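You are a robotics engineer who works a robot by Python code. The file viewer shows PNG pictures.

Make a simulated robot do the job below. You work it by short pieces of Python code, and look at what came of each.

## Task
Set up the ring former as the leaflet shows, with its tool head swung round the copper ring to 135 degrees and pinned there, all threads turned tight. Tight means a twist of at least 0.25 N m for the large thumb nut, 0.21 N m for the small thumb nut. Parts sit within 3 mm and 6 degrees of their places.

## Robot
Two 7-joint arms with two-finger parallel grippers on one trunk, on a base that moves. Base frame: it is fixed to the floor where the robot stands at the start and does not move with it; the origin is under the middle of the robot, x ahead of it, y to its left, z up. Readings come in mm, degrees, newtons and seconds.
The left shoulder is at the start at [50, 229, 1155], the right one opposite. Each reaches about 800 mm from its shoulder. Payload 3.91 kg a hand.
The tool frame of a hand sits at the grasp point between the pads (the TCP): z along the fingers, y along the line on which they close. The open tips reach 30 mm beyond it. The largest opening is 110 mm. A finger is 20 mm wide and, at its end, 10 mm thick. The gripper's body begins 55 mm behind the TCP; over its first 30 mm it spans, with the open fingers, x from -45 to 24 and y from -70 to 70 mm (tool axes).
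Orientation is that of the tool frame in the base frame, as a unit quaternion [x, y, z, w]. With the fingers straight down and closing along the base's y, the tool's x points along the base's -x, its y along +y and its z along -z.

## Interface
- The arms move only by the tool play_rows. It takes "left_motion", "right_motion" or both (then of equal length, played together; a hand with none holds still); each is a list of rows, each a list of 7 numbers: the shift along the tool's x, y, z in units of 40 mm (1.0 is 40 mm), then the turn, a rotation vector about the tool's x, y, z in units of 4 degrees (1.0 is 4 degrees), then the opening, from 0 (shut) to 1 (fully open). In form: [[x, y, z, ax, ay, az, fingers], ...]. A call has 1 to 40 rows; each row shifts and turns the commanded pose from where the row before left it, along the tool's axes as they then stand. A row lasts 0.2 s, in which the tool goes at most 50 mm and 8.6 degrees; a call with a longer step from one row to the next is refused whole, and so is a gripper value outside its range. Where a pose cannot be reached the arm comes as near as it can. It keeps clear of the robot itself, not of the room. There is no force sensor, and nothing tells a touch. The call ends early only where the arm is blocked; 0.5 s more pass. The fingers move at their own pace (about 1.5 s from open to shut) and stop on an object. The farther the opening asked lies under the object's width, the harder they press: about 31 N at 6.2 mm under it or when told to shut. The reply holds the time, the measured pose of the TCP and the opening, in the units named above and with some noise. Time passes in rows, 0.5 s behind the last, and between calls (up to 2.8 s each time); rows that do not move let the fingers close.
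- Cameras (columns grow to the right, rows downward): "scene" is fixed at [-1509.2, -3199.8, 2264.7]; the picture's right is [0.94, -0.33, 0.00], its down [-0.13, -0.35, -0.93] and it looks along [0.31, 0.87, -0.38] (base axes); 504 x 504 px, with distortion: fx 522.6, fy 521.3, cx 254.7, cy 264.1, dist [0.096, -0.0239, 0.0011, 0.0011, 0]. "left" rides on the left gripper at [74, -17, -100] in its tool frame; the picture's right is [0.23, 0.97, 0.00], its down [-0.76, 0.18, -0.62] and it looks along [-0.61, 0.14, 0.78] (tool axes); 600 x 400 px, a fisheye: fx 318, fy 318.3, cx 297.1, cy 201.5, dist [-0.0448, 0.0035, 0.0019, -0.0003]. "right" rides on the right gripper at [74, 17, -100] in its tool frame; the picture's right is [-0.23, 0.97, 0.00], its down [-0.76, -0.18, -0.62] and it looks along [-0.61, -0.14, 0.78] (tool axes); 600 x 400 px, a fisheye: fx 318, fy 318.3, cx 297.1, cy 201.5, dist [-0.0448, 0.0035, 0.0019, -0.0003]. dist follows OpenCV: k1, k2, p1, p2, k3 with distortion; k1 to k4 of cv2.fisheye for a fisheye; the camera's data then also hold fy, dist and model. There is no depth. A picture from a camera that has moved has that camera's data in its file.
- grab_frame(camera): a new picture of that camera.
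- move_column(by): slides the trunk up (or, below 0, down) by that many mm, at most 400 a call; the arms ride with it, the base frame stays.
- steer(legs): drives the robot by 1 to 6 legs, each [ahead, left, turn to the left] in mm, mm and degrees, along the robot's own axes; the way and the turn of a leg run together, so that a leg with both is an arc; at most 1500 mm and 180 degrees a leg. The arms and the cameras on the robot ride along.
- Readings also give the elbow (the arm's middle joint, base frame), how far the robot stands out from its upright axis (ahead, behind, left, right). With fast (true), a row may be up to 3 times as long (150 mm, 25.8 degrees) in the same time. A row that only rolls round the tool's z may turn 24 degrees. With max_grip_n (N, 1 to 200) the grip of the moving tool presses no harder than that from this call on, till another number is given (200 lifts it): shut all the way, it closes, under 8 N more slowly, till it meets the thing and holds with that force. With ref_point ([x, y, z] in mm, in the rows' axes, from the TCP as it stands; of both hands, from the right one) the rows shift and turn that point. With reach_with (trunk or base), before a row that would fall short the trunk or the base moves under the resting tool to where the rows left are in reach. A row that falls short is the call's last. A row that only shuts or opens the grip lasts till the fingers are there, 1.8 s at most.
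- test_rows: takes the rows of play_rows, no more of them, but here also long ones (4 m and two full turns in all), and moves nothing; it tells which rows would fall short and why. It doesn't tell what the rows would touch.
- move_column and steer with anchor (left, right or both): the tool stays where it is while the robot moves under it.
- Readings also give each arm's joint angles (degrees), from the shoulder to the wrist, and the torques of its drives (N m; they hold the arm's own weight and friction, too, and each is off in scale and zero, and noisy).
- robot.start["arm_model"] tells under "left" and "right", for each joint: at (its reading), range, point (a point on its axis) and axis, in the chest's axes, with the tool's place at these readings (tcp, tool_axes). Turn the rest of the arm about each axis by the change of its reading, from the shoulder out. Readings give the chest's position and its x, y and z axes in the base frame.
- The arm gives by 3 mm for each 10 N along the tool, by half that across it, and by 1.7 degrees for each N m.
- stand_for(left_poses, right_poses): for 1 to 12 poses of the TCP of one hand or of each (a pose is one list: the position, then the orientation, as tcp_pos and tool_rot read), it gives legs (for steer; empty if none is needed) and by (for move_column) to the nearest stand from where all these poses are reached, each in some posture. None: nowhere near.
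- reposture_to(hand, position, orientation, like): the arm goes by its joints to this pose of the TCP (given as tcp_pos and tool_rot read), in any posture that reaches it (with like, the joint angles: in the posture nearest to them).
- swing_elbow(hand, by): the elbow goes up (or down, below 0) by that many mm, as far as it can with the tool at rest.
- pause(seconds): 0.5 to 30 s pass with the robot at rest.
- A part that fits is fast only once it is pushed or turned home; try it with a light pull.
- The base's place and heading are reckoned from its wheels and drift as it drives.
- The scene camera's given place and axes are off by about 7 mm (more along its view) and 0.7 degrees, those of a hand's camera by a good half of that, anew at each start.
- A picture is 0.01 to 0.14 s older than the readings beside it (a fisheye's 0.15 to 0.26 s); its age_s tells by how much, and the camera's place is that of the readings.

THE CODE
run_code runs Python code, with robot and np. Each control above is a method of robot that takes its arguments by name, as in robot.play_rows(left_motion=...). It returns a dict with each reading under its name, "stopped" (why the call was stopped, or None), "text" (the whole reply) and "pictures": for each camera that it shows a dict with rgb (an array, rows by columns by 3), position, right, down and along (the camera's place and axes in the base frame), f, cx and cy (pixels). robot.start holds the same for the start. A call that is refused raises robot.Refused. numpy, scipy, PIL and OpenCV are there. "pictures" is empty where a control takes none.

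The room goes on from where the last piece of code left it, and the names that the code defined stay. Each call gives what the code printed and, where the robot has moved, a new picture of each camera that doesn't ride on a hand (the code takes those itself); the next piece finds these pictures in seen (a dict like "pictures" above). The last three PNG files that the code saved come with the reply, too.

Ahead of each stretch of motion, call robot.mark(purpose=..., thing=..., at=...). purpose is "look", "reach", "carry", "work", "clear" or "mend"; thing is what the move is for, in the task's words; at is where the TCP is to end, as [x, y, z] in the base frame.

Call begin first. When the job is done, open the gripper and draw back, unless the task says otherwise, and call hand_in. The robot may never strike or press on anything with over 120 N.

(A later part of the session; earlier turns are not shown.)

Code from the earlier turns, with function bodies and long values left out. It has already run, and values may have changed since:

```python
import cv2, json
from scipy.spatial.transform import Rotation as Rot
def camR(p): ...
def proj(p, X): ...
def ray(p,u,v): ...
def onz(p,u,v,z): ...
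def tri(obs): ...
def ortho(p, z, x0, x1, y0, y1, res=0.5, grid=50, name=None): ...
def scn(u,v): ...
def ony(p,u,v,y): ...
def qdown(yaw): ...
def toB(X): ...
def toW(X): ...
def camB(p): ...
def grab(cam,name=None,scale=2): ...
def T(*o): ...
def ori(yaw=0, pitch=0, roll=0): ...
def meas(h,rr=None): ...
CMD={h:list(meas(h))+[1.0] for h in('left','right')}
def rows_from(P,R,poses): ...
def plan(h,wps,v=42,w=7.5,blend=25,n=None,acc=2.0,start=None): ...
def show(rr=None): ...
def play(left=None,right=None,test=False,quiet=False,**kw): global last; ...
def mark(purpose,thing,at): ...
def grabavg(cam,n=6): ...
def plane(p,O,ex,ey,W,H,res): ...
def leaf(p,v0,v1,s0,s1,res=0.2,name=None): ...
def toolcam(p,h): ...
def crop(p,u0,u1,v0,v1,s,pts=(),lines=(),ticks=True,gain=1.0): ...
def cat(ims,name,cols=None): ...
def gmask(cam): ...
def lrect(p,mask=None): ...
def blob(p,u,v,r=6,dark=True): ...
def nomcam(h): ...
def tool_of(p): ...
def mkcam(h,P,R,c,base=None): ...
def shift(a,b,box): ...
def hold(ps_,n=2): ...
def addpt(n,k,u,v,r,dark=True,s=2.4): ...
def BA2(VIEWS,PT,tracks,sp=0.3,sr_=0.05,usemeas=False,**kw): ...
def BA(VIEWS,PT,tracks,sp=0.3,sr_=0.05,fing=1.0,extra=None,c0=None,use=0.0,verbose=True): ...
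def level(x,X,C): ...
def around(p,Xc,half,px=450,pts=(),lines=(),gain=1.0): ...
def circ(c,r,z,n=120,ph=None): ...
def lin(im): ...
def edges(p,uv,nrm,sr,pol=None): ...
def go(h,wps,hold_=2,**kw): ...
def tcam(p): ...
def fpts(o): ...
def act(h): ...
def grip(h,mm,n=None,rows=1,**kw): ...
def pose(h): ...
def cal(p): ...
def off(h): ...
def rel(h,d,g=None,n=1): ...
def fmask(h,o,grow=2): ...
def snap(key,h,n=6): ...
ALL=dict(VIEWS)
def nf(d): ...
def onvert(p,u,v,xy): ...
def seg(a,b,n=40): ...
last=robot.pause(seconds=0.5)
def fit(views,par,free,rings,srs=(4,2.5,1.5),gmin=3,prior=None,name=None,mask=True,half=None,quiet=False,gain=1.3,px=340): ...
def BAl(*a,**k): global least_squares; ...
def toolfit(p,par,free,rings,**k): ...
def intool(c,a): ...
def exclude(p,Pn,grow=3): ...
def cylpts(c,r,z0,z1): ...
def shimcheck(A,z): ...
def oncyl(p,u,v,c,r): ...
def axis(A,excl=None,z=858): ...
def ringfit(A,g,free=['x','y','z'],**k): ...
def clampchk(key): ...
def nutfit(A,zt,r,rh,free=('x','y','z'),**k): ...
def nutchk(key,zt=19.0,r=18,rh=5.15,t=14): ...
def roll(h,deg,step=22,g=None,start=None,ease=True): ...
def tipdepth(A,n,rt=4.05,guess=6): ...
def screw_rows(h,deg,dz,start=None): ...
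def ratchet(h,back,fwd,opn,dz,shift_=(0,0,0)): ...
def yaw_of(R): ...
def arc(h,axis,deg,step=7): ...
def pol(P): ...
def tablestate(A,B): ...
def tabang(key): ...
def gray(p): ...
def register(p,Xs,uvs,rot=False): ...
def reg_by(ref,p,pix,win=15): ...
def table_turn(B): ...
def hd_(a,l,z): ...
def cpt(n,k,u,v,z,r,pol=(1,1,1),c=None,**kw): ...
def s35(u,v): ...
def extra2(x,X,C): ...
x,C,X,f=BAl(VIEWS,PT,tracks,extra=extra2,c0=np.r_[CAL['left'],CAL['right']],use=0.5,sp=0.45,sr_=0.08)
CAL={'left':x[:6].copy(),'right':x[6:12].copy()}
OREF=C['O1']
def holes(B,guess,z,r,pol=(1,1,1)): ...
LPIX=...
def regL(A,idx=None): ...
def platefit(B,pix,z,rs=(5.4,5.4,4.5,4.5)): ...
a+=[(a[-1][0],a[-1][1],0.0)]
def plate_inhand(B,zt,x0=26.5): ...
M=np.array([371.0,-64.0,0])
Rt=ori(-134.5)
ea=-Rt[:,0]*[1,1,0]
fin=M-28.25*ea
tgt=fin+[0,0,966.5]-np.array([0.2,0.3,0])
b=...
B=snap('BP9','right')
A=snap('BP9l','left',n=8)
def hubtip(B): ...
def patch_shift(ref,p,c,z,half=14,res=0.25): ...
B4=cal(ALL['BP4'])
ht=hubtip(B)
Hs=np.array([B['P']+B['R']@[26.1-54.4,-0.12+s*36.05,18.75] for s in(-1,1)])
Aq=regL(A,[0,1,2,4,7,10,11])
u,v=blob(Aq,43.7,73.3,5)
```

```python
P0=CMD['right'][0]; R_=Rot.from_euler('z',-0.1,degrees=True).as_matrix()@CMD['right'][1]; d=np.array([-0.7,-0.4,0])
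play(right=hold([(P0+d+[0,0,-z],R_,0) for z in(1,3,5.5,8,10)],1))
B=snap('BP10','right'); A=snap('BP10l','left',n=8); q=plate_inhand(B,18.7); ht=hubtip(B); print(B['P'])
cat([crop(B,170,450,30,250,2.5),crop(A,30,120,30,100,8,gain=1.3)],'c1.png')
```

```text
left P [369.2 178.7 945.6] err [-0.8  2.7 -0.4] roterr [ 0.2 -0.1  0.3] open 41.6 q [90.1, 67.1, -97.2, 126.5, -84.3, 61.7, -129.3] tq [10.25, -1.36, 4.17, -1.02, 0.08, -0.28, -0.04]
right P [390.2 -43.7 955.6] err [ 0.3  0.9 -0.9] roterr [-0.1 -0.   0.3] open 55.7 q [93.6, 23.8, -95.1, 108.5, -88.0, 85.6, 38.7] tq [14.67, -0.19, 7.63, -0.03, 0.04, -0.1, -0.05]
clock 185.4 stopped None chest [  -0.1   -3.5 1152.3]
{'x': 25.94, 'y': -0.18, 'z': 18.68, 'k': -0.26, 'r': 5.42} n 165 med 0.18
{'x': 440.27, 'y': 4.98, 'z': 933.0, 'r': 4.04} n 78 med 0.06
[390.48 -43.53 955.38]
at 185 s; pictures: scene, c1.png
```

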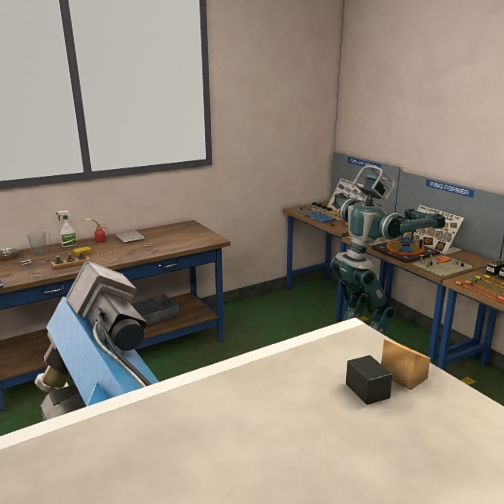

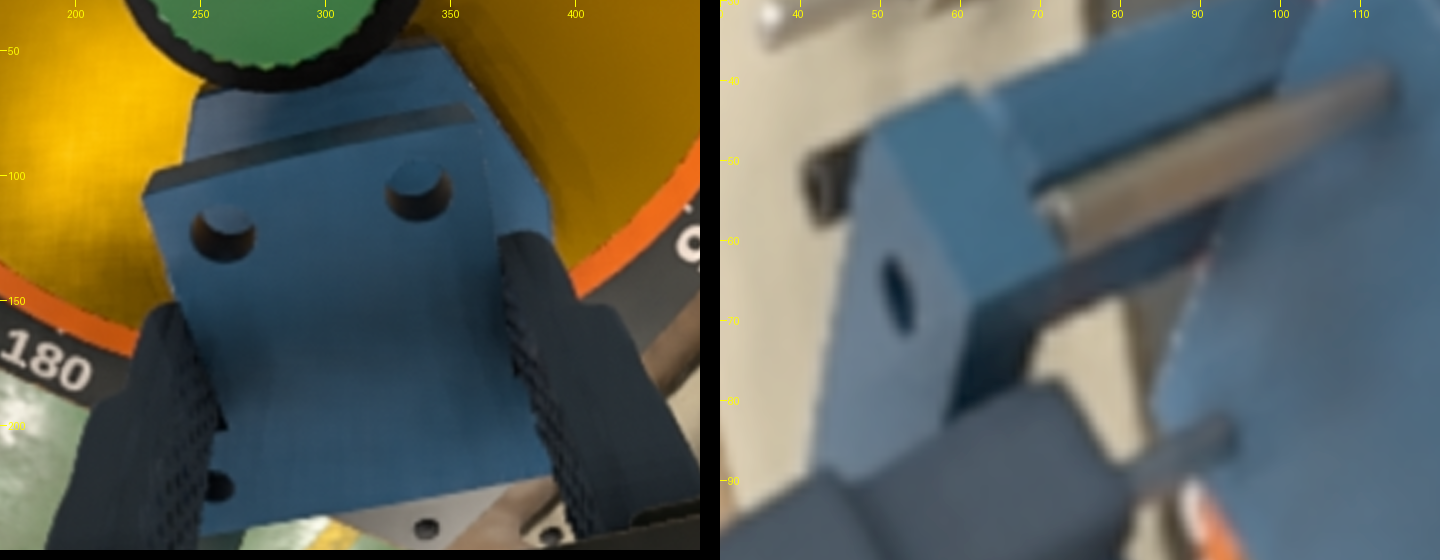

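```python
print('block top',tri([(Aq,112.5,41.5),(B4,249.5,87)]), tri([(Aq,140,88),(cal(ALL['BP9']),250,68)]))
P0=CMD['right'][0]
go('right',[(P0+[0,0,-44],None)],v=11,acc=1.5,hold_=1)
B=snap('BP11','right'); A=snap('BP11l','left',n=8); q=plate_inhand(B,18.7); print(B['P'])
cat([crop(B,170,450,30,250,2.5),crop(A,50,170,10,130,5,gain=1.3)],'c1.png')
```

```text
block top (array([345.35, -38.97, 872.18]), [array([0.3, 0.4]), array([-0.1,  0.8])]) (array([390.29,  -1.35, 870.9 ]), [array([2.2, 2.5]), array([0.4, 4.8])])
left P [369.2 178.6 945.6] err [-0.8  2.6 -0.4] roterr [ 0.2 -0.1  0.3] open 41.6 q [90.1, 67.1, -97.2, 126.5, -84.3, 61.7, -129.3] tq [10.55, -0.74, 4.35, -1.2, 0.07, -0.27, -0.1]
right P [390.8 -44.3 912.4] err [ 0.9  0.2 -0.1] roterr [-0.1  0.1  0.2] open 55.7 q [89.3, 23.5, -98.5, 107.7, -93.3, 82.0, 38.7] tq [15.81, -0.24, 7.57, 0.86, -0.05, -0.04, -0.13]
clock 187.2 stopped None chest [  -0.1   -3.5 1152.3]
{'x': 26.19, 'y': -0.11, 'z': 18.14, 'k': -0.06, 'r': 5.42} n 172 med 0.24
[390.26 -44.34 911.18]
at 187 s; pictures: scene, c1.png
```

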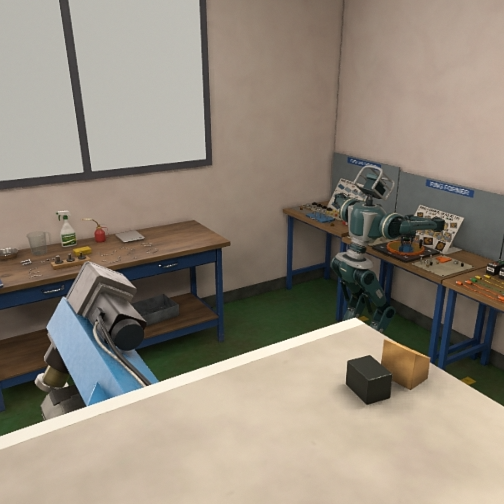

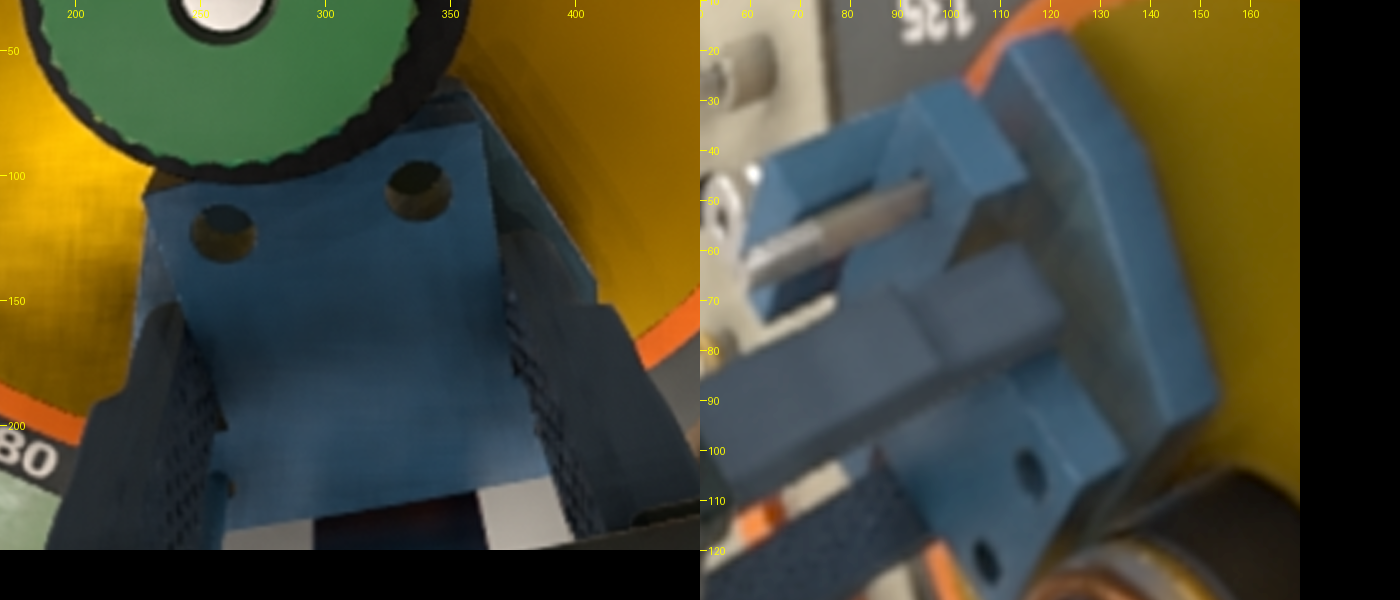

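```python
play(right=hold(rel('right',[0,0,-10],n=3),1))
P,R,g=CMD['right']
mark('clear','blue plate',P+[0,0,70])
play(right=[(P+[0,0,1],R,g),(P+[0,0,1],R,68/110)],quiet=True)
B=snap('BP12','right'); A=snap('BP12l','left',n=8); print(B['P'])
q=plate_inhand(B,18.7); 
HA_=B['P']+B['R']@[q['x']-q['k']*.289,q['y']+16.55,q['z']]; HB_=B['P']+B['R']@[q['x']+q['k']*.289,q['y']-16.55,q['z']]; print(HA_,HB_,pol(HA_),pol(HB_))
cat([crop(B,170,450,30,250,2.5,gain=1.4),crop(A,50,170,10,130,5,gain=1.3)],'c1.png')
print(tri([(C['P12r'],838/2.4,267/2.4),(OREF,47.5,94.5)]),tri([(C['P12r'],884/2.4,15/2.4),(OREF,36.7,31.2)]))
```

```text
left P [369.3 178.8 945.6] err [-0.7  2.8 -0.4] roterr [ 0.2 -0.1  0.3] open 41.6 q [90.1, 67.1, -97.2, 126.5, -84.3, 61.7, -129.3] tq [11.07, -1.07, 4.12, -0.82, 0.1, -0.32, -0.08]
right P [391.  -45.1 902.9] err [ 1.1 -0.5  0.4] roterr [0.  0.  0.2] open 55.7 q [88.3, 23.5, -99.2, 107.6, -94.5, 81.1, 38.9] tq [14.39, 0.61, 6.88, 0.9, 0.14, 0.3, -0.14]
clock 188.1 stopped None chest [  -0.    -3.4 1152.3]
[390.55 -45.3  902.59]
{'x': 26.08, 'y': -0.17, 'z': 19.01, 'k': -0.43, 'r': 5.42} n 174 med 0.2
[420.65 -38.07 883.66] [396.88 -15.05 883.63] (46.74, -113.78) (46.98, -155.14)
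(array([ 431.41, -245.55,  874.18]), [array([0., 0.]), array([ 0., -0.])]) (array([ 331.39, -246.13,  873.6 ]), [array([ 0. , -0.6]), array([0. , 0.4])])
at 189 s; pictures: scene, c1.png
```

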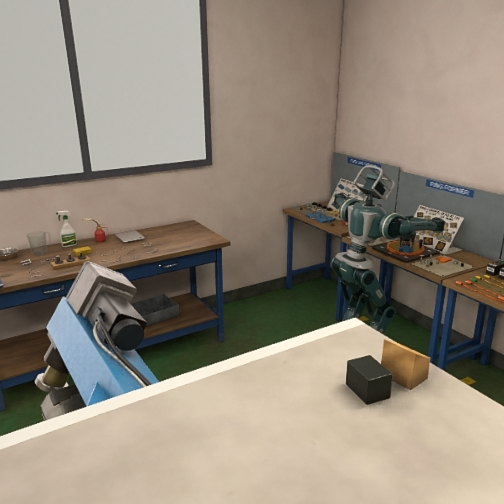

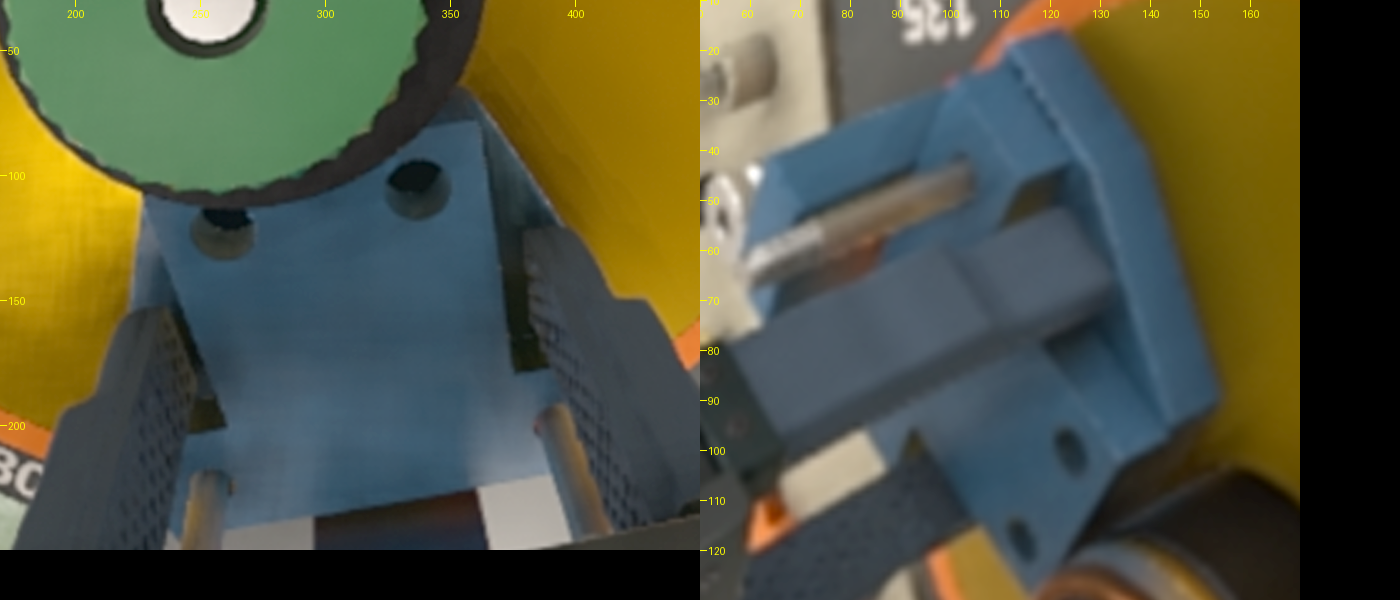

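```python
import inspect
show()
```

```text
left P [369.  178.7 945.7] err [-1.   2.7 -0.3] roterr [ 0.2 -0.1  0.3] open 41.6 q [90.1, 67.1, -97.2, 126.5, -84.3, 61.7, -129.3] tq [10.95, -1.25, 4.56, -0.77, 0.08, -0.3, -0.07]
right P [391.1 -45.2 903. ] err [ 1.2 -0.7 -0.5] roterr [ 0.  -0.1  0.2] open 67.9 q [88.3, 23.5, -99.1, 107.5, -94.5, 81.1, 38.9] tq [13.49, -0.69, 6.14, 0.47, 0.12, 0.01, -0.09]
clock 188.7 stopped None chest [  -0.3   -3.4 1152.3]
at 189 s; pictures: none, as the robot has not moved
```

```python
for k,p in ALL.items():
    try:
        P,R=tool_of(p); print(k,p['cam'],P.round(0),round(yaw_of(R),0),end=' | ')
    except Exception as e: print(k,'?',end=' | ')
print(); print(CAL); print(list(C.keys())); print({k:np.round(v,1).tolist() for k,v in X.items()} if isinstance(X,dict) else X.shape); print(LPIX); print(CMD)
```

```text
L0 left [ 206.  299. 1169.] -12.0 | L1 left [ 514.  225. 1169.] -0.0 | L2 left [ 679.  116. 1074.] -0.0 | L3 left [ 649.  117. 1018.] -0.0 | R0 right [ -45.   -4. 1175.] -12.0 | R1 right [ 330. -124. 1174.] 0.0 | R2 right [ 681.  -96. 1078.] 0.0 | R3 right [ 650.  -93. 1020.] 0.0 | L5 left [629. 117. 974.] -0.0 | R5 right [630. -94. 977.] 0.0 | L6 left [ 471.  342. 1019.] 45.0 | R6 right [ 401. -290. 1040.] 20.0 | L7 left [541. 438. 912.] 45.0 | L8 left [539. 437. 866.] 45.0 | L9 left [541. 437. 863.] 45.0 | A1 left [472.  38. 981.] 45.0 | B1 right [ 401. -290. 1040.] 20.0 | A3 left [475.  68. 924.] 114.0 | B3 right [ 401. -290. 1040.] 20.0 | A4 left [476.  67. 889.] 114.0 | A5 left [475.  68. 900.] 114.0 | A6 left [444.   1. 965.] 114.0 | B6 right [ 401. -290. 1040.] 20.0 | A7 left [439.   1. 960.] 114.0 | B7 right [ 401. -290. 1040.] 20.0 | A8 left [441.   1. 950.] 114.0 | B8 right [ 401. -290. 1040.] 20.0 | A9 left [441.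   0. 913.] 114.0 | A10 left [441.  -1. 914.] 114.0 | B10 right [ 401. -290. 1040.] 20.0 | M1 left [448. 350. 905.] 45.0 | M2 left [449. 351. 869.] 45.0 | M3 left [449. 350. 887.] 45.0 | M4 left [440.   6. 979.] 45.0 | M4r right [ 401. -290. 1040.] 20.0 | M5 left [439.   6. 964.] 45.0 | M6 left [440.   6. 928.] 45.0 | M7 left [440.   5. 927.] 45.0 | G1 left [345. 277. 888.] 45.0 | G2 left [345. 278. 857.] 45.0 | G3 left [345. 277. 858.] 45.0 | G4 left [342. 276. 856.] 45.0 | G5 left [343. 278. 868.] 45.0 | G6 left [441.   6. 942.] 45.0 | G7 left [441.   4. 924.] 45.0 | G8 left [437.   5. 924.] 45.0 | K1 left [441. 437. 894.] 45.0 | K2 left [439. 433. 863.] 45.0 | K3 left [439. 435. 863.] 45.0 | K4 left [440. 435. 879.] 45.0 | K5 left [438.   5. 964.] 45.0 | K6 left [438.   5. 950.] 45.0 | K7 left [440.   5. 936.] 45.0 | K8 left [439.   5. 933.] 45.0 | N1 left [527. 356. 890.] 160.0 | N2 left [526. 351. 862.] 160.0 | N3 left [526. 352. 876.] 160.0 | N4 left [440.   4. 970.] -95.0 | N5 left [440.   4. 961.] -95.0 | N6 left [439.   5. 960.] -95.0 | N7 left [440.   6. 958.] -55.0 | N8 left [440.   4. 957.] -55.0 | N9_0 left [441.   4. 955.] -55.0 | N9_1 left [440.   5. 954.] -55.0 | N9_2 left [440.   5. 953.] -55.0 | N10r right [ 401. -290. 1040.] 20.0 | N11 left [440.   3. 952.] -55.0 | H1 left [438. 111. 961.] 85.0 | H2 left [438. 109. 916.] 85.0 | H3 left [519. -64. 916.] -50.0 | H3r right [ 402. -290. 1039.] 20.0 | H4 left [514. -68. 915.] -50.0 | H4r right [ 402. -290. 1040.] 20.0 | H5 left [513. -68. 916.] -51.0 | H5r right [ 402. -290. 1040.] 20.0 | P1 left [502. 154. 975.] 88.0 | P1r right [ 402. -291. 1040.] 20.0 | P2 left [439. 269. 928.] 88.0 | P3 left [443. 270. 899.] 88.0 | P4 left [443. 270. 899.] 88.0 | P5 left [444. 268. 942.] 88.0 | P5r right [ 402. -291. 1040.]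 20.0 | P6 left [516.  86. 934.] 45.0 | P6r right [ 402. -291. 1040.] 20.0 | P7 left [518.  83. 931.] 45.0 | P8 left [518.  83. 914.] 45.0 | P9 left [518.  84. 907.] 46.0 | tmp right [ 402. -290. 1039.] 20.0 | P10 left [518.  84. 895.] 45.0 | P10r right [ 400. -290. 1039.] 20.0 | P11r right [ 400. -290. 1039.] 20.0 | P12 left [518.  83. 894.] 45.0 | P12r right [ 401. -289. 1039.] 20.0 | O1 left [368. 179. 946.] -8.0 | BP1 right [ 452. -396.  905.] -1.0 | BP2 right [ 454. -394.  862.] -1.0 | BP3 right [ 453. -394.  879.] -1.0 | BP4 right [358. -77. 975.] -134.0 | BP4l left [369. 179. 946.] -8.0 | BP5 right [ 453. -375.  914.] -12.0 | BP6 right [ 453. -378.  859.] -14.0 | BP7 right [ 453. -378.  858.] -14.0 | BP8 right [ 454. -378.  933.] -13.0 | BP9 right [391. -43. 965.] -134.0 | BP9l left [369. 179. 946.] -8.0 | BP10 right [391. -43. 955.] -134.0 | BP10l left [369. 179. 946.] -8.0 | BP11 right [390. -44. 910.] -134.0 | BP11l left [369. 179. 946.] -8.0 | BP12 right [390. -45. 902.] -135.0 | BP12l left [369. 179. 946.] -8.0 | 
{'left': array([ 3.49,  2.79, -4.66,  0.24, -0.32, -0.36]), 'right': array([ 2.94, -5.21, -1.32,  0.28, -0.6 ,  0.24])}
['L0', 'L1', 'L2', 'L3', 'R0', 'R1', 'R2', 'R3', 'L5', 'R5', 'L6', 'R6', 'L7', 'A1', 'A3', 'O1', 'BP1', 'P12r', 'P1', 'N11']
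{'tl_fr': [592.0, 226.3, 828.3], 'tl_fl': [588.8, 480.7, 828.7], 'tl_nl': [289.2, 477.2, 828.5], 'tr_fl': [597.0, -213.4, 828.6], 'tr_nl': [297.6, -216.3, 828.6], 'b_fr': [602.1, -153.2, 838.8], 'b_fl': [598.2, 166.7, 839.2], 'b_nr': [282.7, -156.8, 839.0], 'hole': [327.4, 3.6, 857.8], 'green': [526.4, 353.4, 842.9], 'nut1': [509.4, 272.4, 842.4], 'mand': [447.7, 348.8, 850.3], 'nut2': [387.9, 427.8, 842.9], 'bl1': [426.2, -410.3, 839.2], 'bl2': [426.5, -377.2, 839.8], 'bl3': [480.7, -431.0, 838.8], 'or1': [485.8, -302.8, 837.9], 'or2': [557.9, -301.4, 837.4], 'or3': [504.5, -247.9, 837.4], 'or4': [537.4, -247.2, 837.4], 'rol1': [376.6, -253.2, 844.9], 'shimpeg': [538.6, 434.4, 843.6], 'clpeg': [439.6, 434.4, 840.8], 'tl_nr': [292.6, 222.9, 827.8], 'b_nl': [279.1, 162.5, 839.4], 'tip': [439.6, 4.8, 934.3], 'stL': [536.7, 41.9, 932.0], 'bl4': [481.2, -358.6, 839.9], 'S2': [345.2, -38.3, 931.9], 'S1': [396.1, -89.7, 932.0], 'nuthole': [439.6, 4.8, 935.2], 'tr_nr': [300.3, -470.9, 829.3], 'tr_fr': [598.4, -466.6, 831.4]}
[(96, 7, 839), (100, 12, 839), (19.8, 13.5, 829), (46, 139.5, 829), (102.4, 174.4, 935), (70, 69.7, 920), (65, 73, 920), (153, 88, 858), (75, 124, 837.5), (80, 141.5, 837.5), (113, 16, 876), (184, 150, 858)]
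{'left': [array([370., 176., 946.]), array([[-0.99,  0.12,  0.06],
       [ 0.09,  0.91, -0.41],
       [-0.1 , -0.4 , -0.91]]), 0.38181818181818183], 'right': [array([389.9 , -44.55, 903.5 ]), array([[ 0.7 ,  0.71,  0.  ],
       [ 0.71, -0.7 ,  0.  ],
       [ 0.  ,  0.  , -1.  ]]), 0.6181818181818182]}
at 189 s; pictures: none, as the robot has not moved
```

```python
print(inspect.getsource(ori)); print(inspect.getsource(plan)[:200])
A=snap('Z0','right'); 
cat([crop(C['R6'],0,600,0,400,1.6,gain=1.2),crop(C['BP1'],0,600,0,400,1.6,gain=1.2),crop(cal(ALL['BP8']),0,600,0,400,1.6,gain=1.2),crop(A,0,600,0,400,1.6,gain=1.2)],'c1.png',2)
cat([crop(C['L5'],0,600,0,400,1.6),crop(C['R5'],0,600,0,400,1.6)],'c2.png',2)
```

```text
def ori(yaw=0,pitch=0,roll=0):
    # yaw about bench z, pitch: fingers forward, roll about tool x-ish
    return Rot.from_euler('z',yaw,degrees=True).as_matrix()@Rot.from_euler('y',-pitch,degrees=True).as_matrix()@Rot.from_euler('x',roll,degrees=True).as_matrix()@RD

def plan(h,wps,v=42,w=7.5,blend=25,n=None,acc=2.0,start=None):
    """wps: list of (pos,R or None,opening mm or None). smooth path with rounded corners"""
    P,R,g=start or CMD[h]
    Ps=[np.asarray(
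at 189 s; pictures: c1.png, c2.png
```

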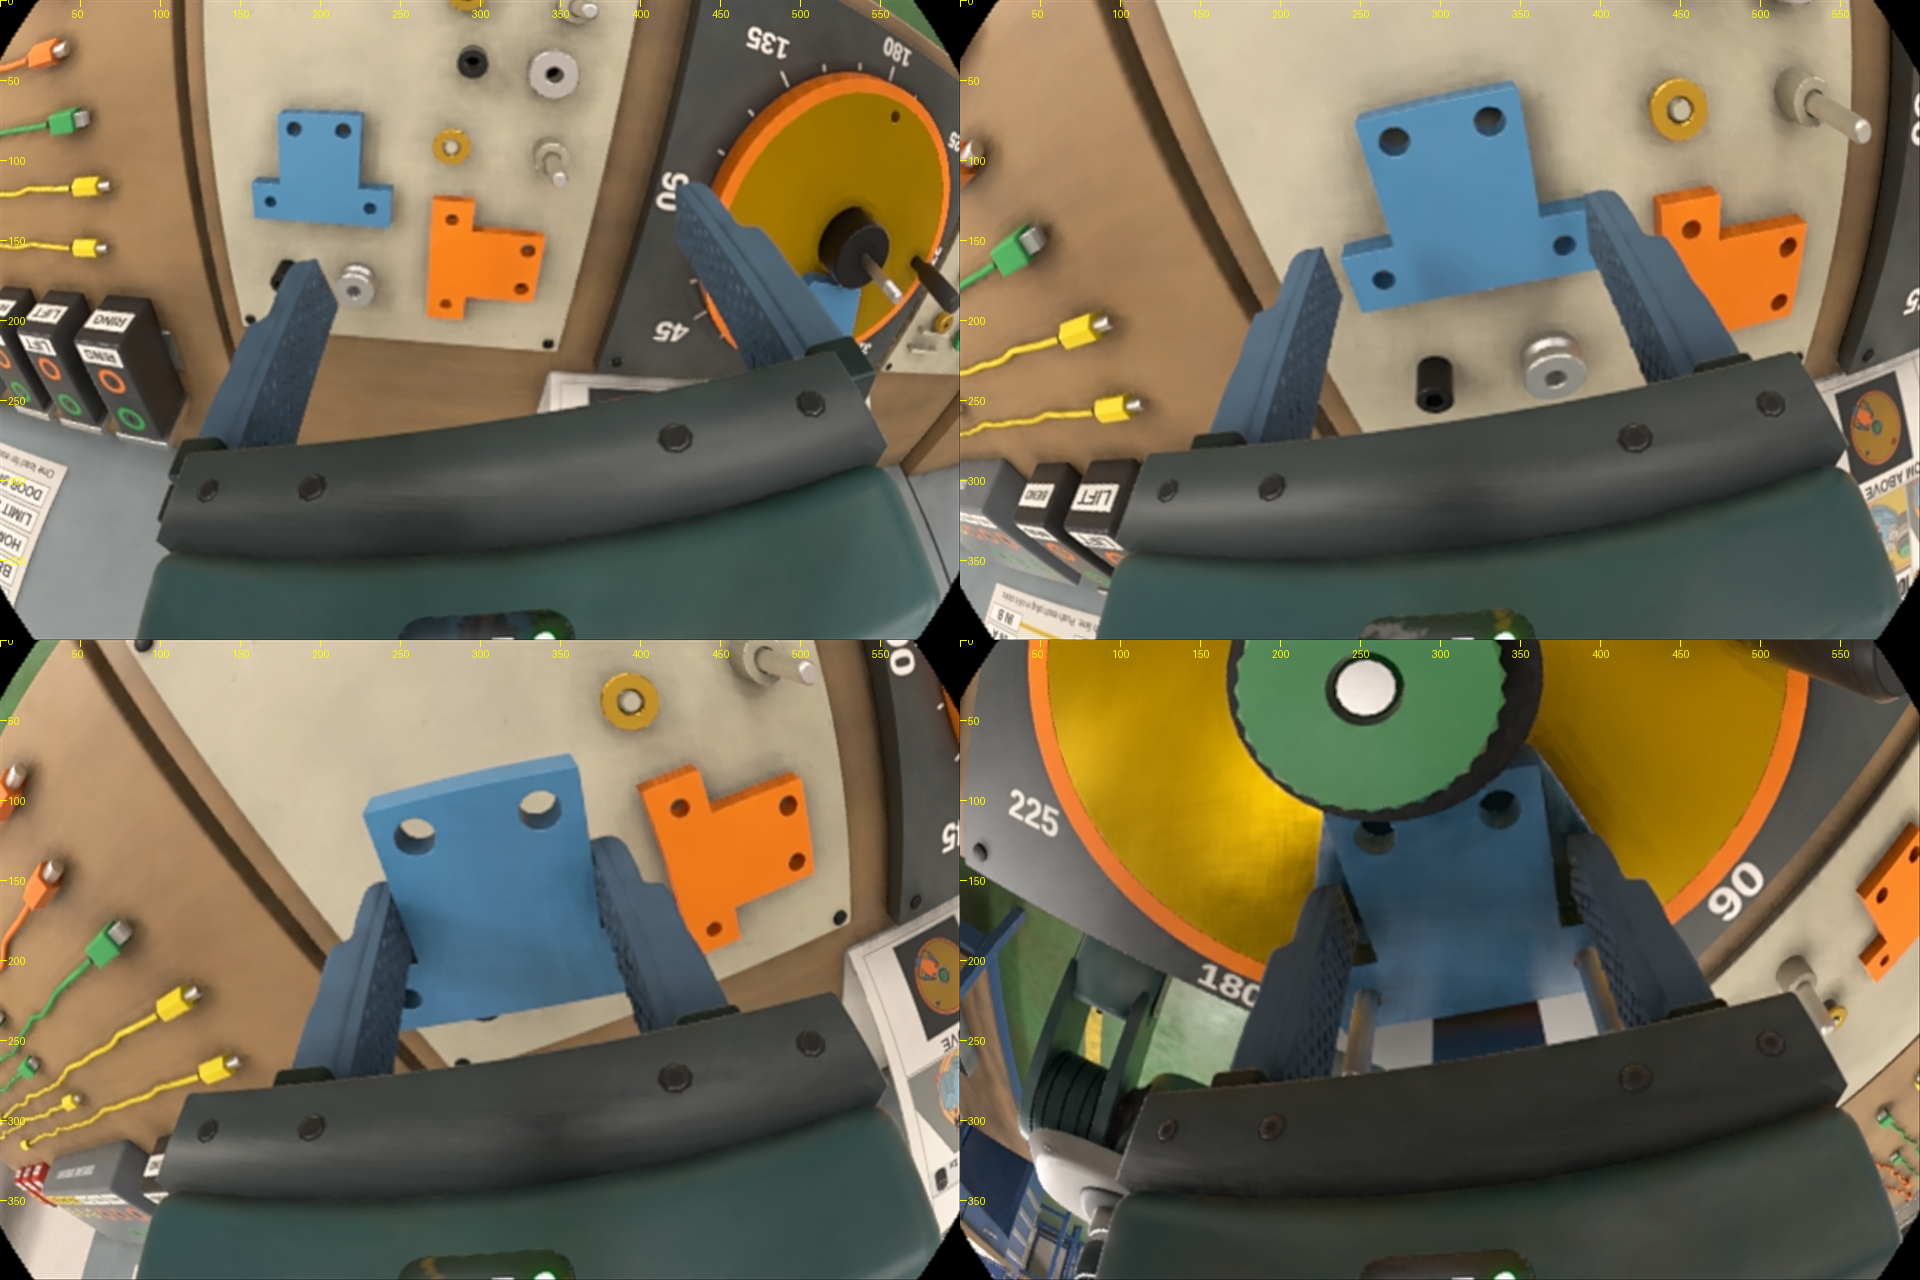

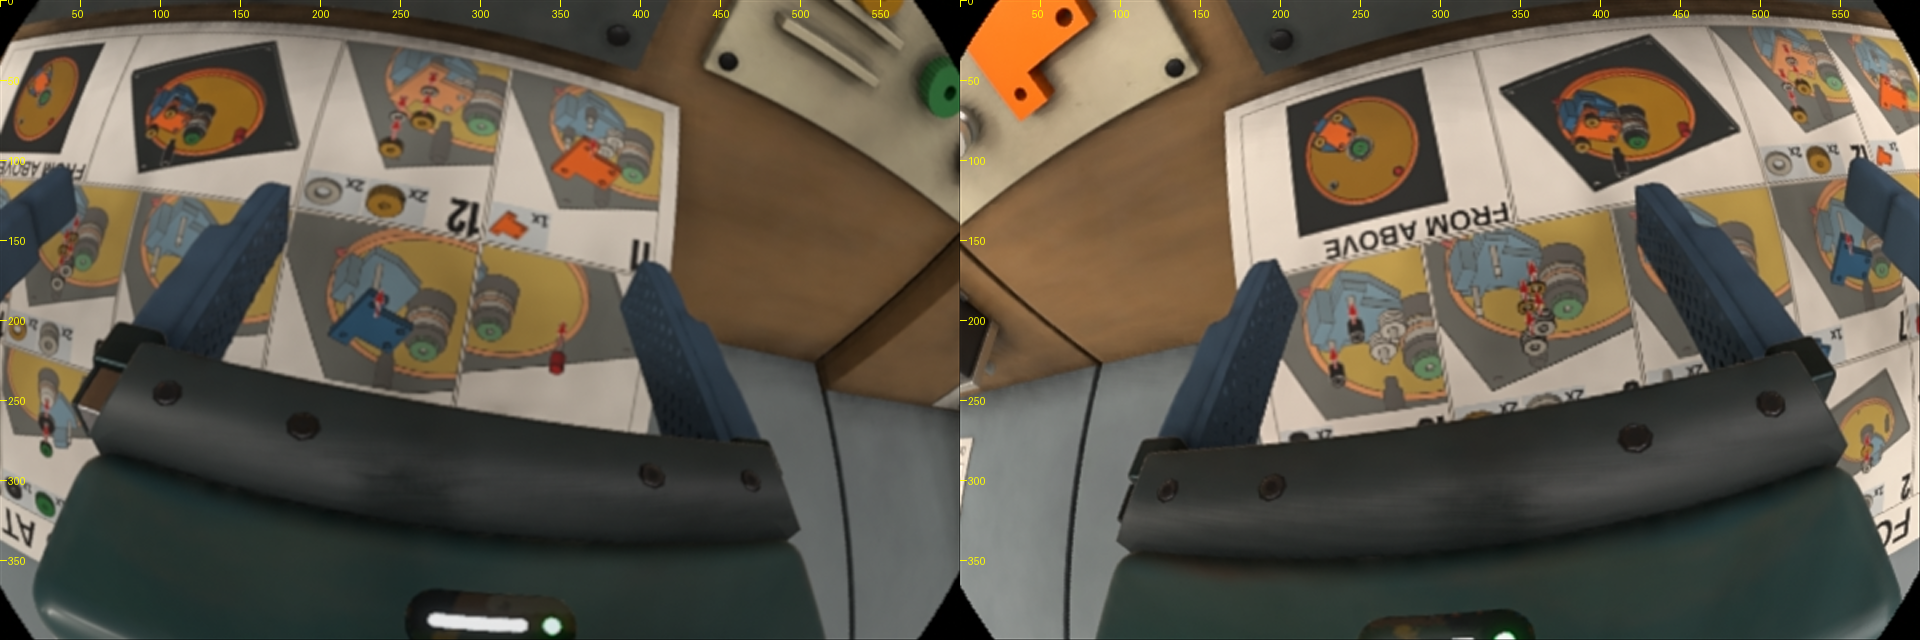

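```python
P0=CMD['right'][0].copy(); R0=CMD['right'][1]
up=plan('right',[(P0+[0,0,72],R0,None)],v=36,acc=1)
st=up[-1]
tr=plan('right',[((402,-110,985),ori(-85),50),((425,-215,960),ori(0),40),((431.4,-245.6,922),ori(20),36)],start=st,w=8,acc=1.5)
t=play(right=up+hold(tr),test=True)
```

```text
26 rows; every row is in reach
at 189 s; pictures: scene
```

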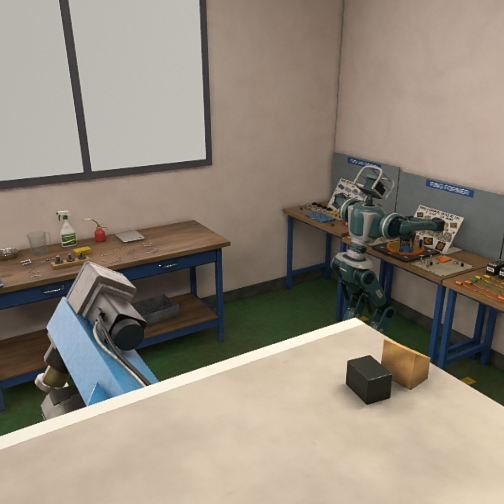

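```python
mark('clear','blue plate',st[0])
play(right=up,quiet=True)
mark('reach','axle',(431.4,-245.6,880))
play(right=hold(tr))
A=snap('X1','right'); L=snap('X1l','left')
cat([crop(A,0,600,0,400,2,gain=1.2,pts=[(431.4,-245.6,874),(431.4,-245.6,828),(331.4,-246.1,873.6)])],'c1.png')
cat([crop(L,0,200,0,200,5,gain=1.2)],'c2.png')
```

```text
left P [369.  178.8 945.8] err [-1.   2.8 -0.2] roterr [ 0.2 -0.1  0.3] open 41.6 q [89.9, 67.0, -97.4, 126.5, -84.5, 61.5, -129.4] tq [10.55, -1.24, 4.4, -0.87, 0.09, -0.35, 0.01]
right P [ 432.6 -245.5  922.6] err [1.2 0.1 0.6] roterr [ 0.1 -0.1  0.2] open 36.4 q [88.9, 55.4, -96.2, 109.6, -92.9, 83.4, -146.0] tq [12.04, -0.51, 6.45, 0.68, -0.02, 0.03, -0.04]
clock 194.5 stopped None chest [  -0.5   -2.  1153.5]
at 195 s; pictures: scene, c1.png, c2.png
```

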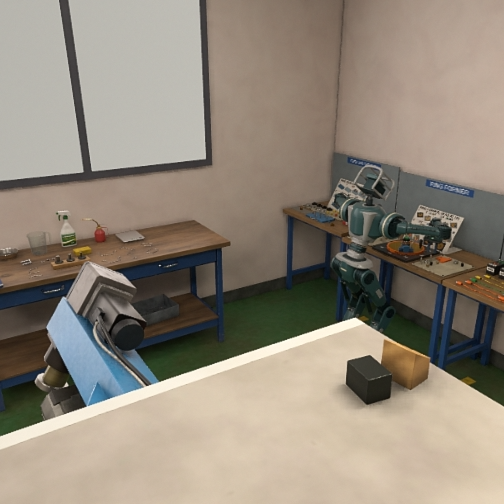

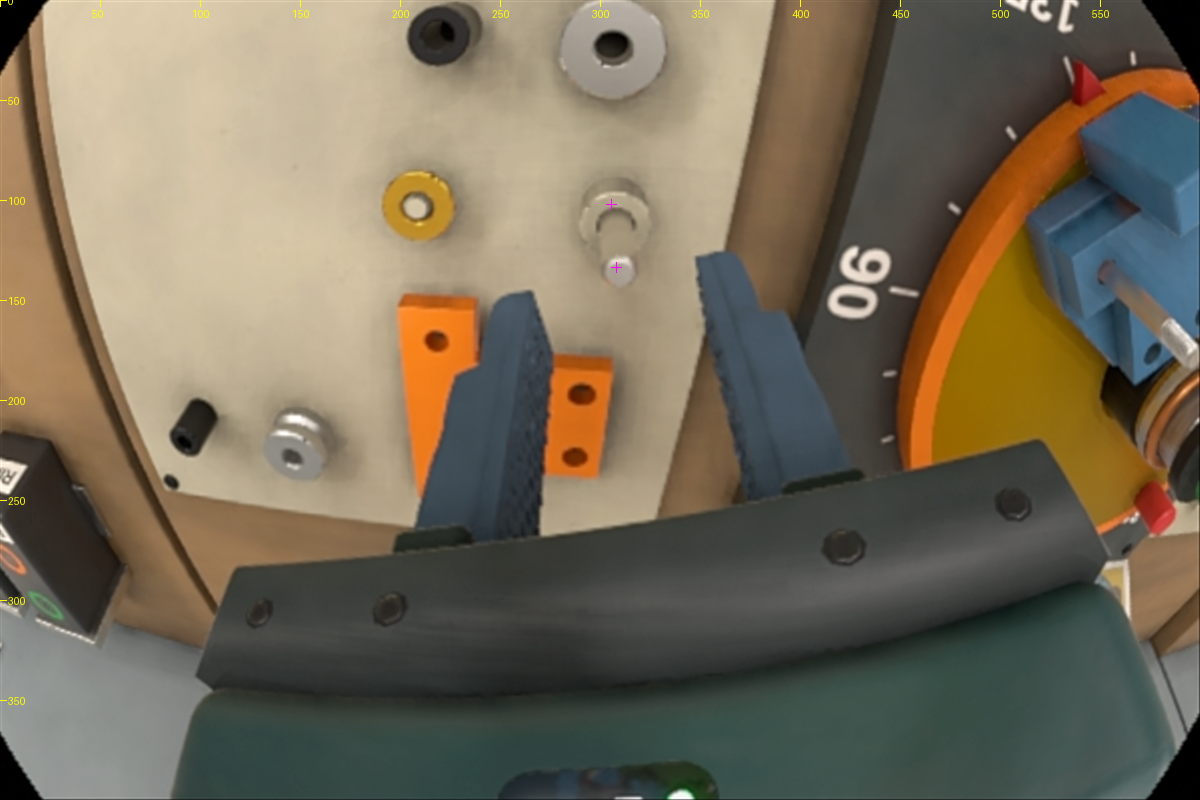

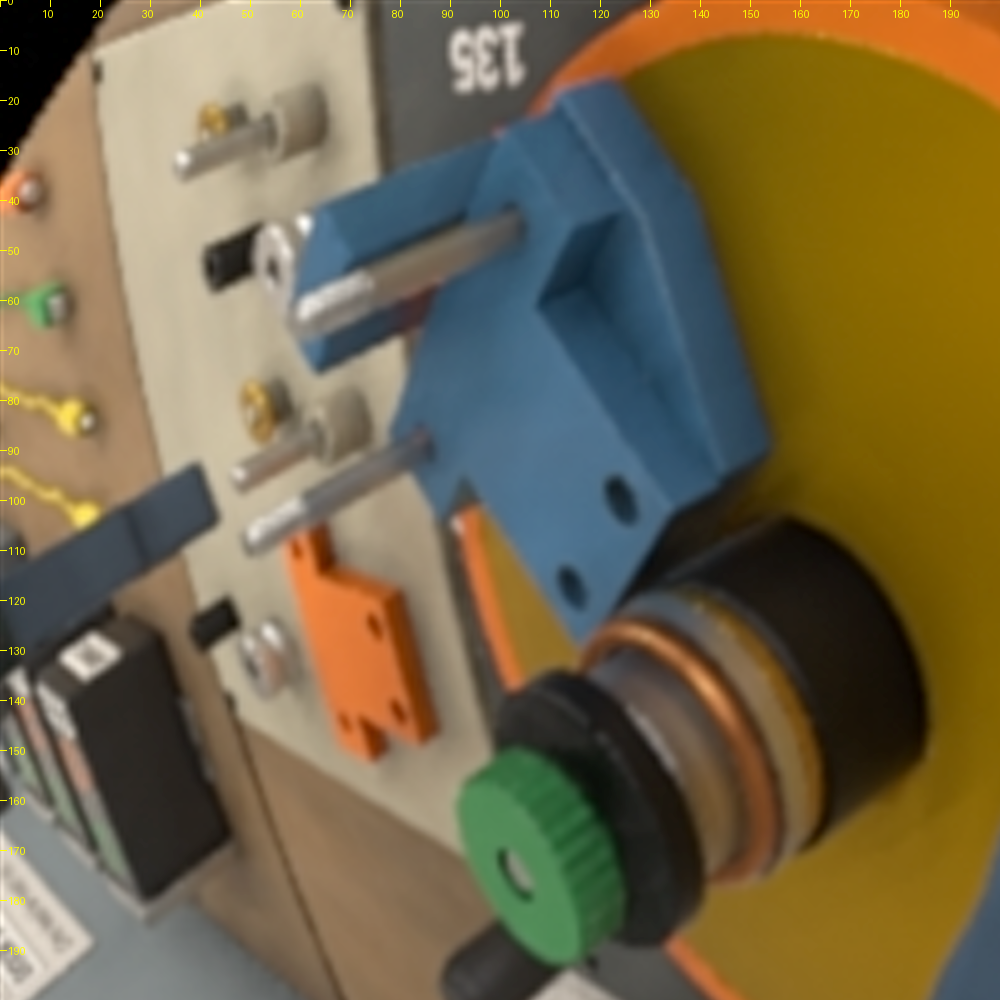

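```python
V=[A,C['BP1'],cal(ALL['BP5']),C['R6']]
ims=[]
for Xc,hf in (((431.4,-245.6,855),32),((434,-303,838),20),((376.5,-253.2,838),25),((540,-372,838),25)):
    for p in V: ims.append(around(p,Xc,hf,400,gain=1.1))
cat(ims,'c1.png',4)
```

```text
at 195 s; pictures: c1.png
```

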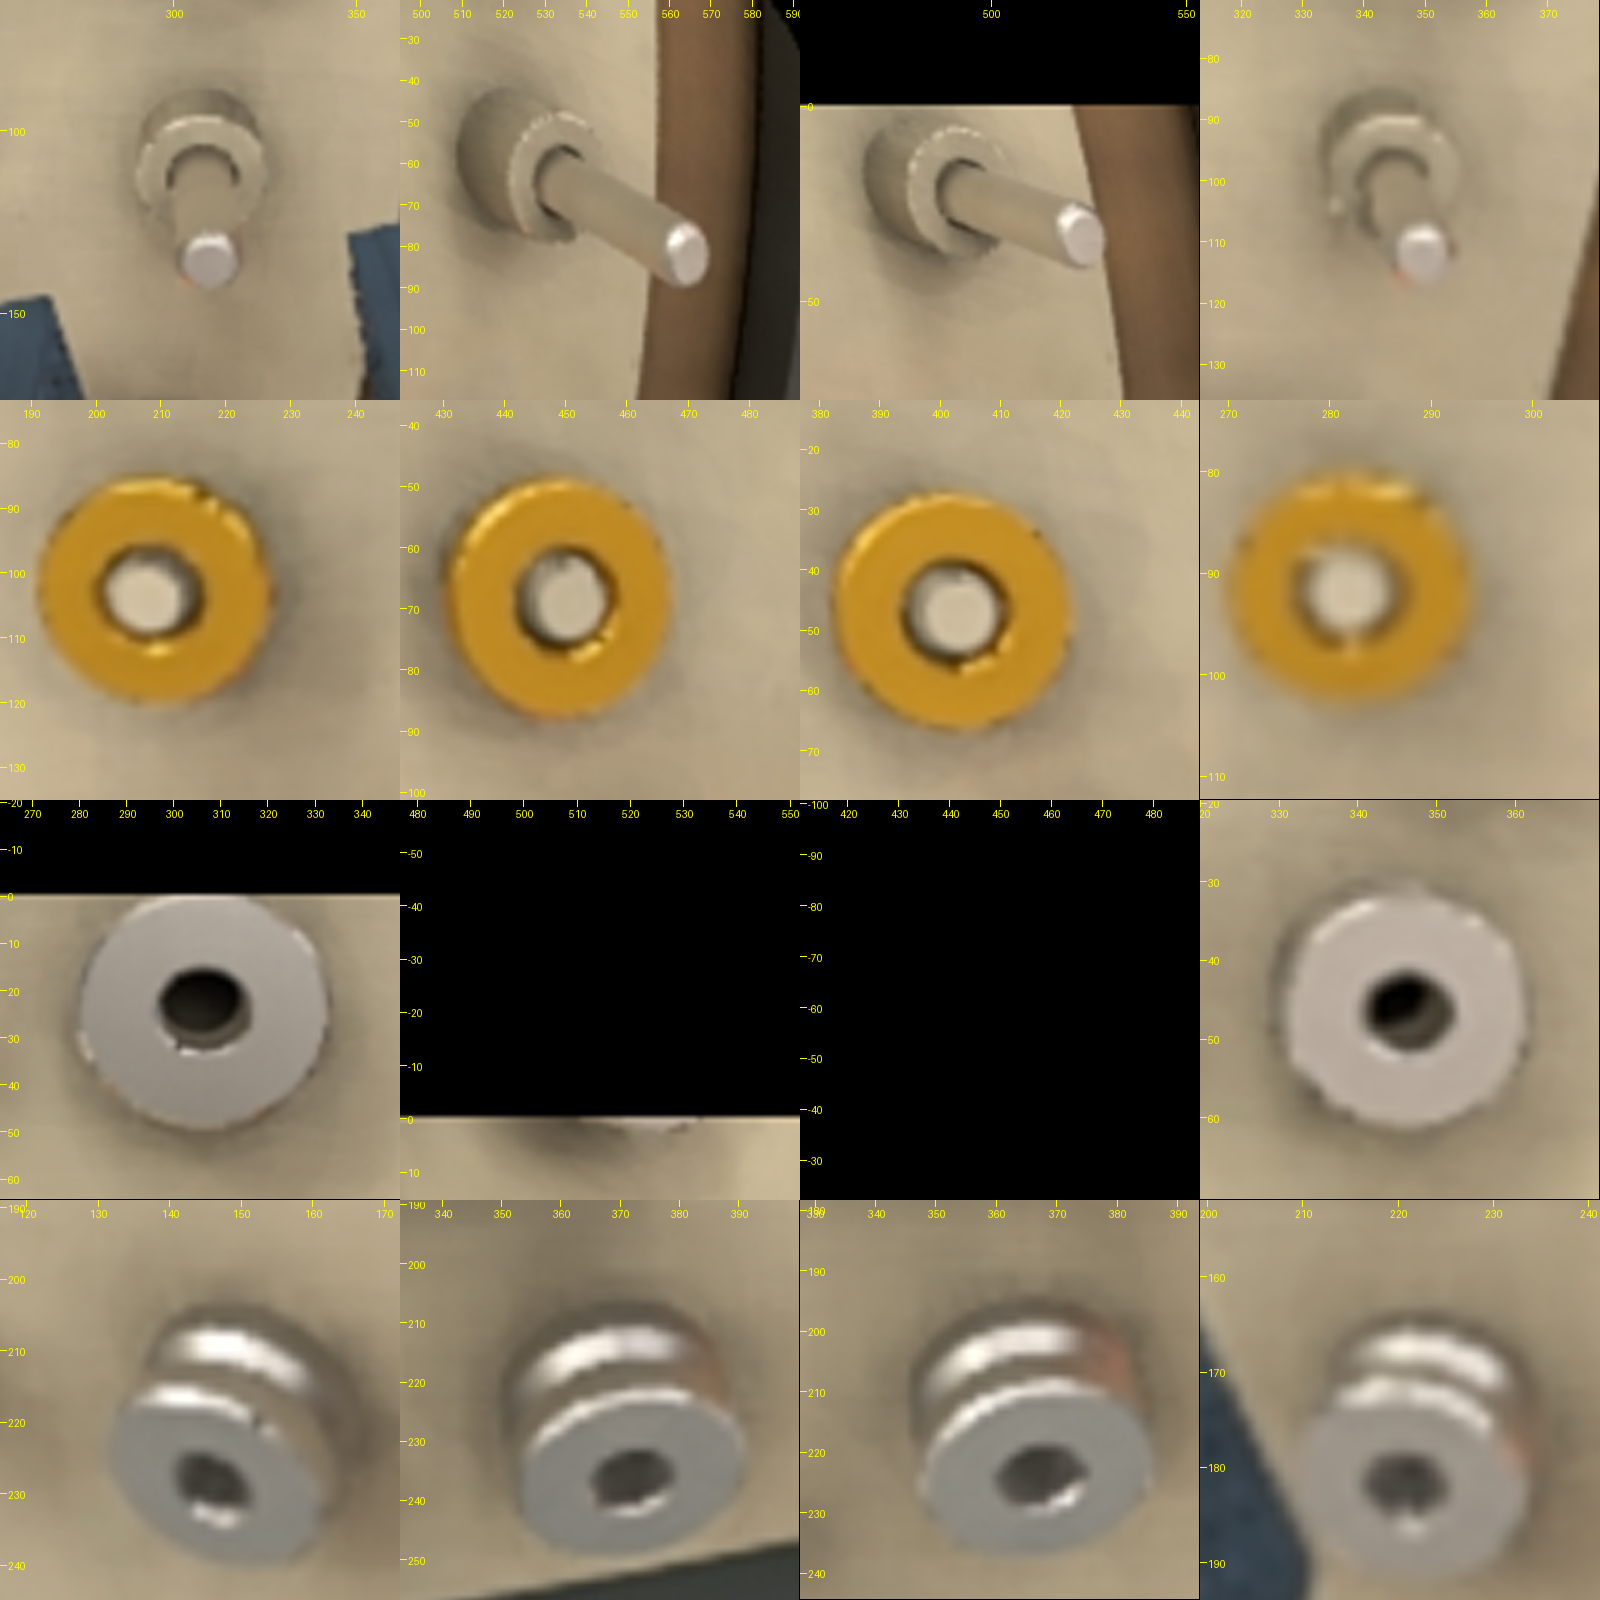

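```python
def cpix(p,Xc,half,px,x,y):
    u,v=proj(p,Xc); d=np.linalg.norm(np.asarray(Xc)-p['position']); h=half*318/d; s=px/(2*h)
    return (p,u-h+x/s,v-h+y/s)
Xc=(431.4,-245.6,855)
ob=[cpix(p,Xc,32,400,x,y) for p,(x,y) in zip(V,[(210,266),(291,258),(285,239),(223,257)])]
print(tri(ob)); print(tri(ob[:2]))
ob2=[cpix(p,Xc,32,400,x,y) for p,(x,y) in zip(V,[(203,178),(163,180),(161,193),(194,180)])]
print(tri(ob2))
w=fit(V,dict(x=434,y=-303,z=840,r=12,rh=5.5),['x','y','z','r','rh'],[dict(r='r',z='z',side='far',pol=[0,0.3,1]),dict(r='rh',z='z',pol=[1,0.6,0])],gmin=1.5)
r1=fit([V[0],V[3]],dict(x=376.6,y=-253.2,z=845,r=15.5,rh=5.5),['x','y','r','rh'],[dict(r='r',z='z',side='far'),dict(r='rh',z='z',pol=[1,1,1])],gmin=1.5)
Xc=(540,-372,838)
ob3=[cpix(p,Xc,25,400,x,y) for p,(x,y) in zip(V,[(212,283),(233,281),(240,276),(206,286)])]
print(tri(ob3))
cat(w['ims']+r1['ims'],'c1.png',4)
```

```text
(array([ 432.56, -244.67,  875.51]), [array([-0.1,  0.1]), array([-0.4,  0.3]), array([ 0.2, -0.8]), array([-0. ,  0.2])])
(array([ 432.32, -244.63,  875.8 ]), [array([ 0. , -0.1]), array([0. , 0.1])])
(array([ 432.27, -244.88,  843.61]), [array([-0.4, -0.1]), array([-0.9,  0.2]), array([ 1.2, -0.4]), array([0., 0.])])
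{'x': 433.02, 'y': -307.81, 'z': 839.57, 'r': 11.97, 'rh': 5.64} n 542 med 0.32
{'x': 376.78, 'y': -252.97, 'z': 845.0, 'r': 14.3, 'rh': 5.2} n 291 med 0.19
(array([ 548.29, -370.01,  844.43]), [array([-0.2,  0.6]), array([-0.5, -0.3]), array([ 0.3, -0.3]), array([ 0.2, -0. ])])
at 195 s; pictures: c1.png
```

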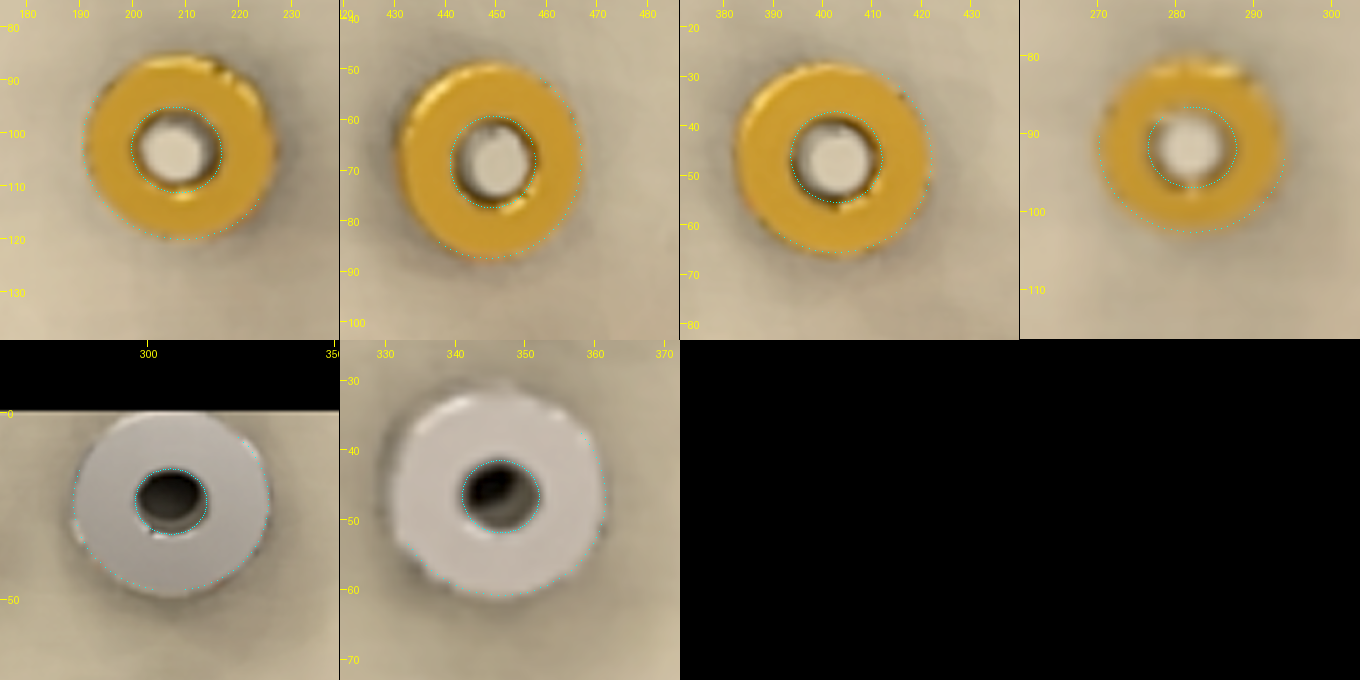

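```python
print(pose('right')[0]-CMD['right'][0], A['P'])
mark('reach','axle',(431.8,-244.8,880.5))
go('right',[((431.8,-244.8,880.5),ori(20),24)],hold_=1,v=20,quiet=True)
grip('right',0,rows=2)
B=snap('X2','right')
cat([crop(B,220,400,40,220,5,gain=1.2,pts=[(432.4,-244.7,875.6),(432.3,-244.9,843.6)])],'c1.png')
```

```text
[0.97 0.49 0.83] [ 432.37 -245.11  922.83]
left P [368.9 178.7 945.8] err [-1.1  2.7 -0.2] roterr [ 0.2 -0.1  0.3] open 41.6 q [89.9, 67.0, -97.4, 126.5, -84.5, 61.5, -129.4] tq [10.48, -0.9, 4.04, -1.51, 0.08, -0.38, -0.05]
right P [ 432.3 -245.1  879.3] err [ 0.5 -0.3 -1.2] roterr [ 0.  -0.1  0.2] open 8.6 q [84.0, 54.4, -98.2, 107.9, -97.4, 78.7, -145.7] tq [11.83, 0.55, 6.06, 1.34, 0.12, -0.05, 0.01]
clock 197.1 stopped None chest [  -0.6   -2.1 1153.5]
at 197 s; pictures: scene, c1.png
```

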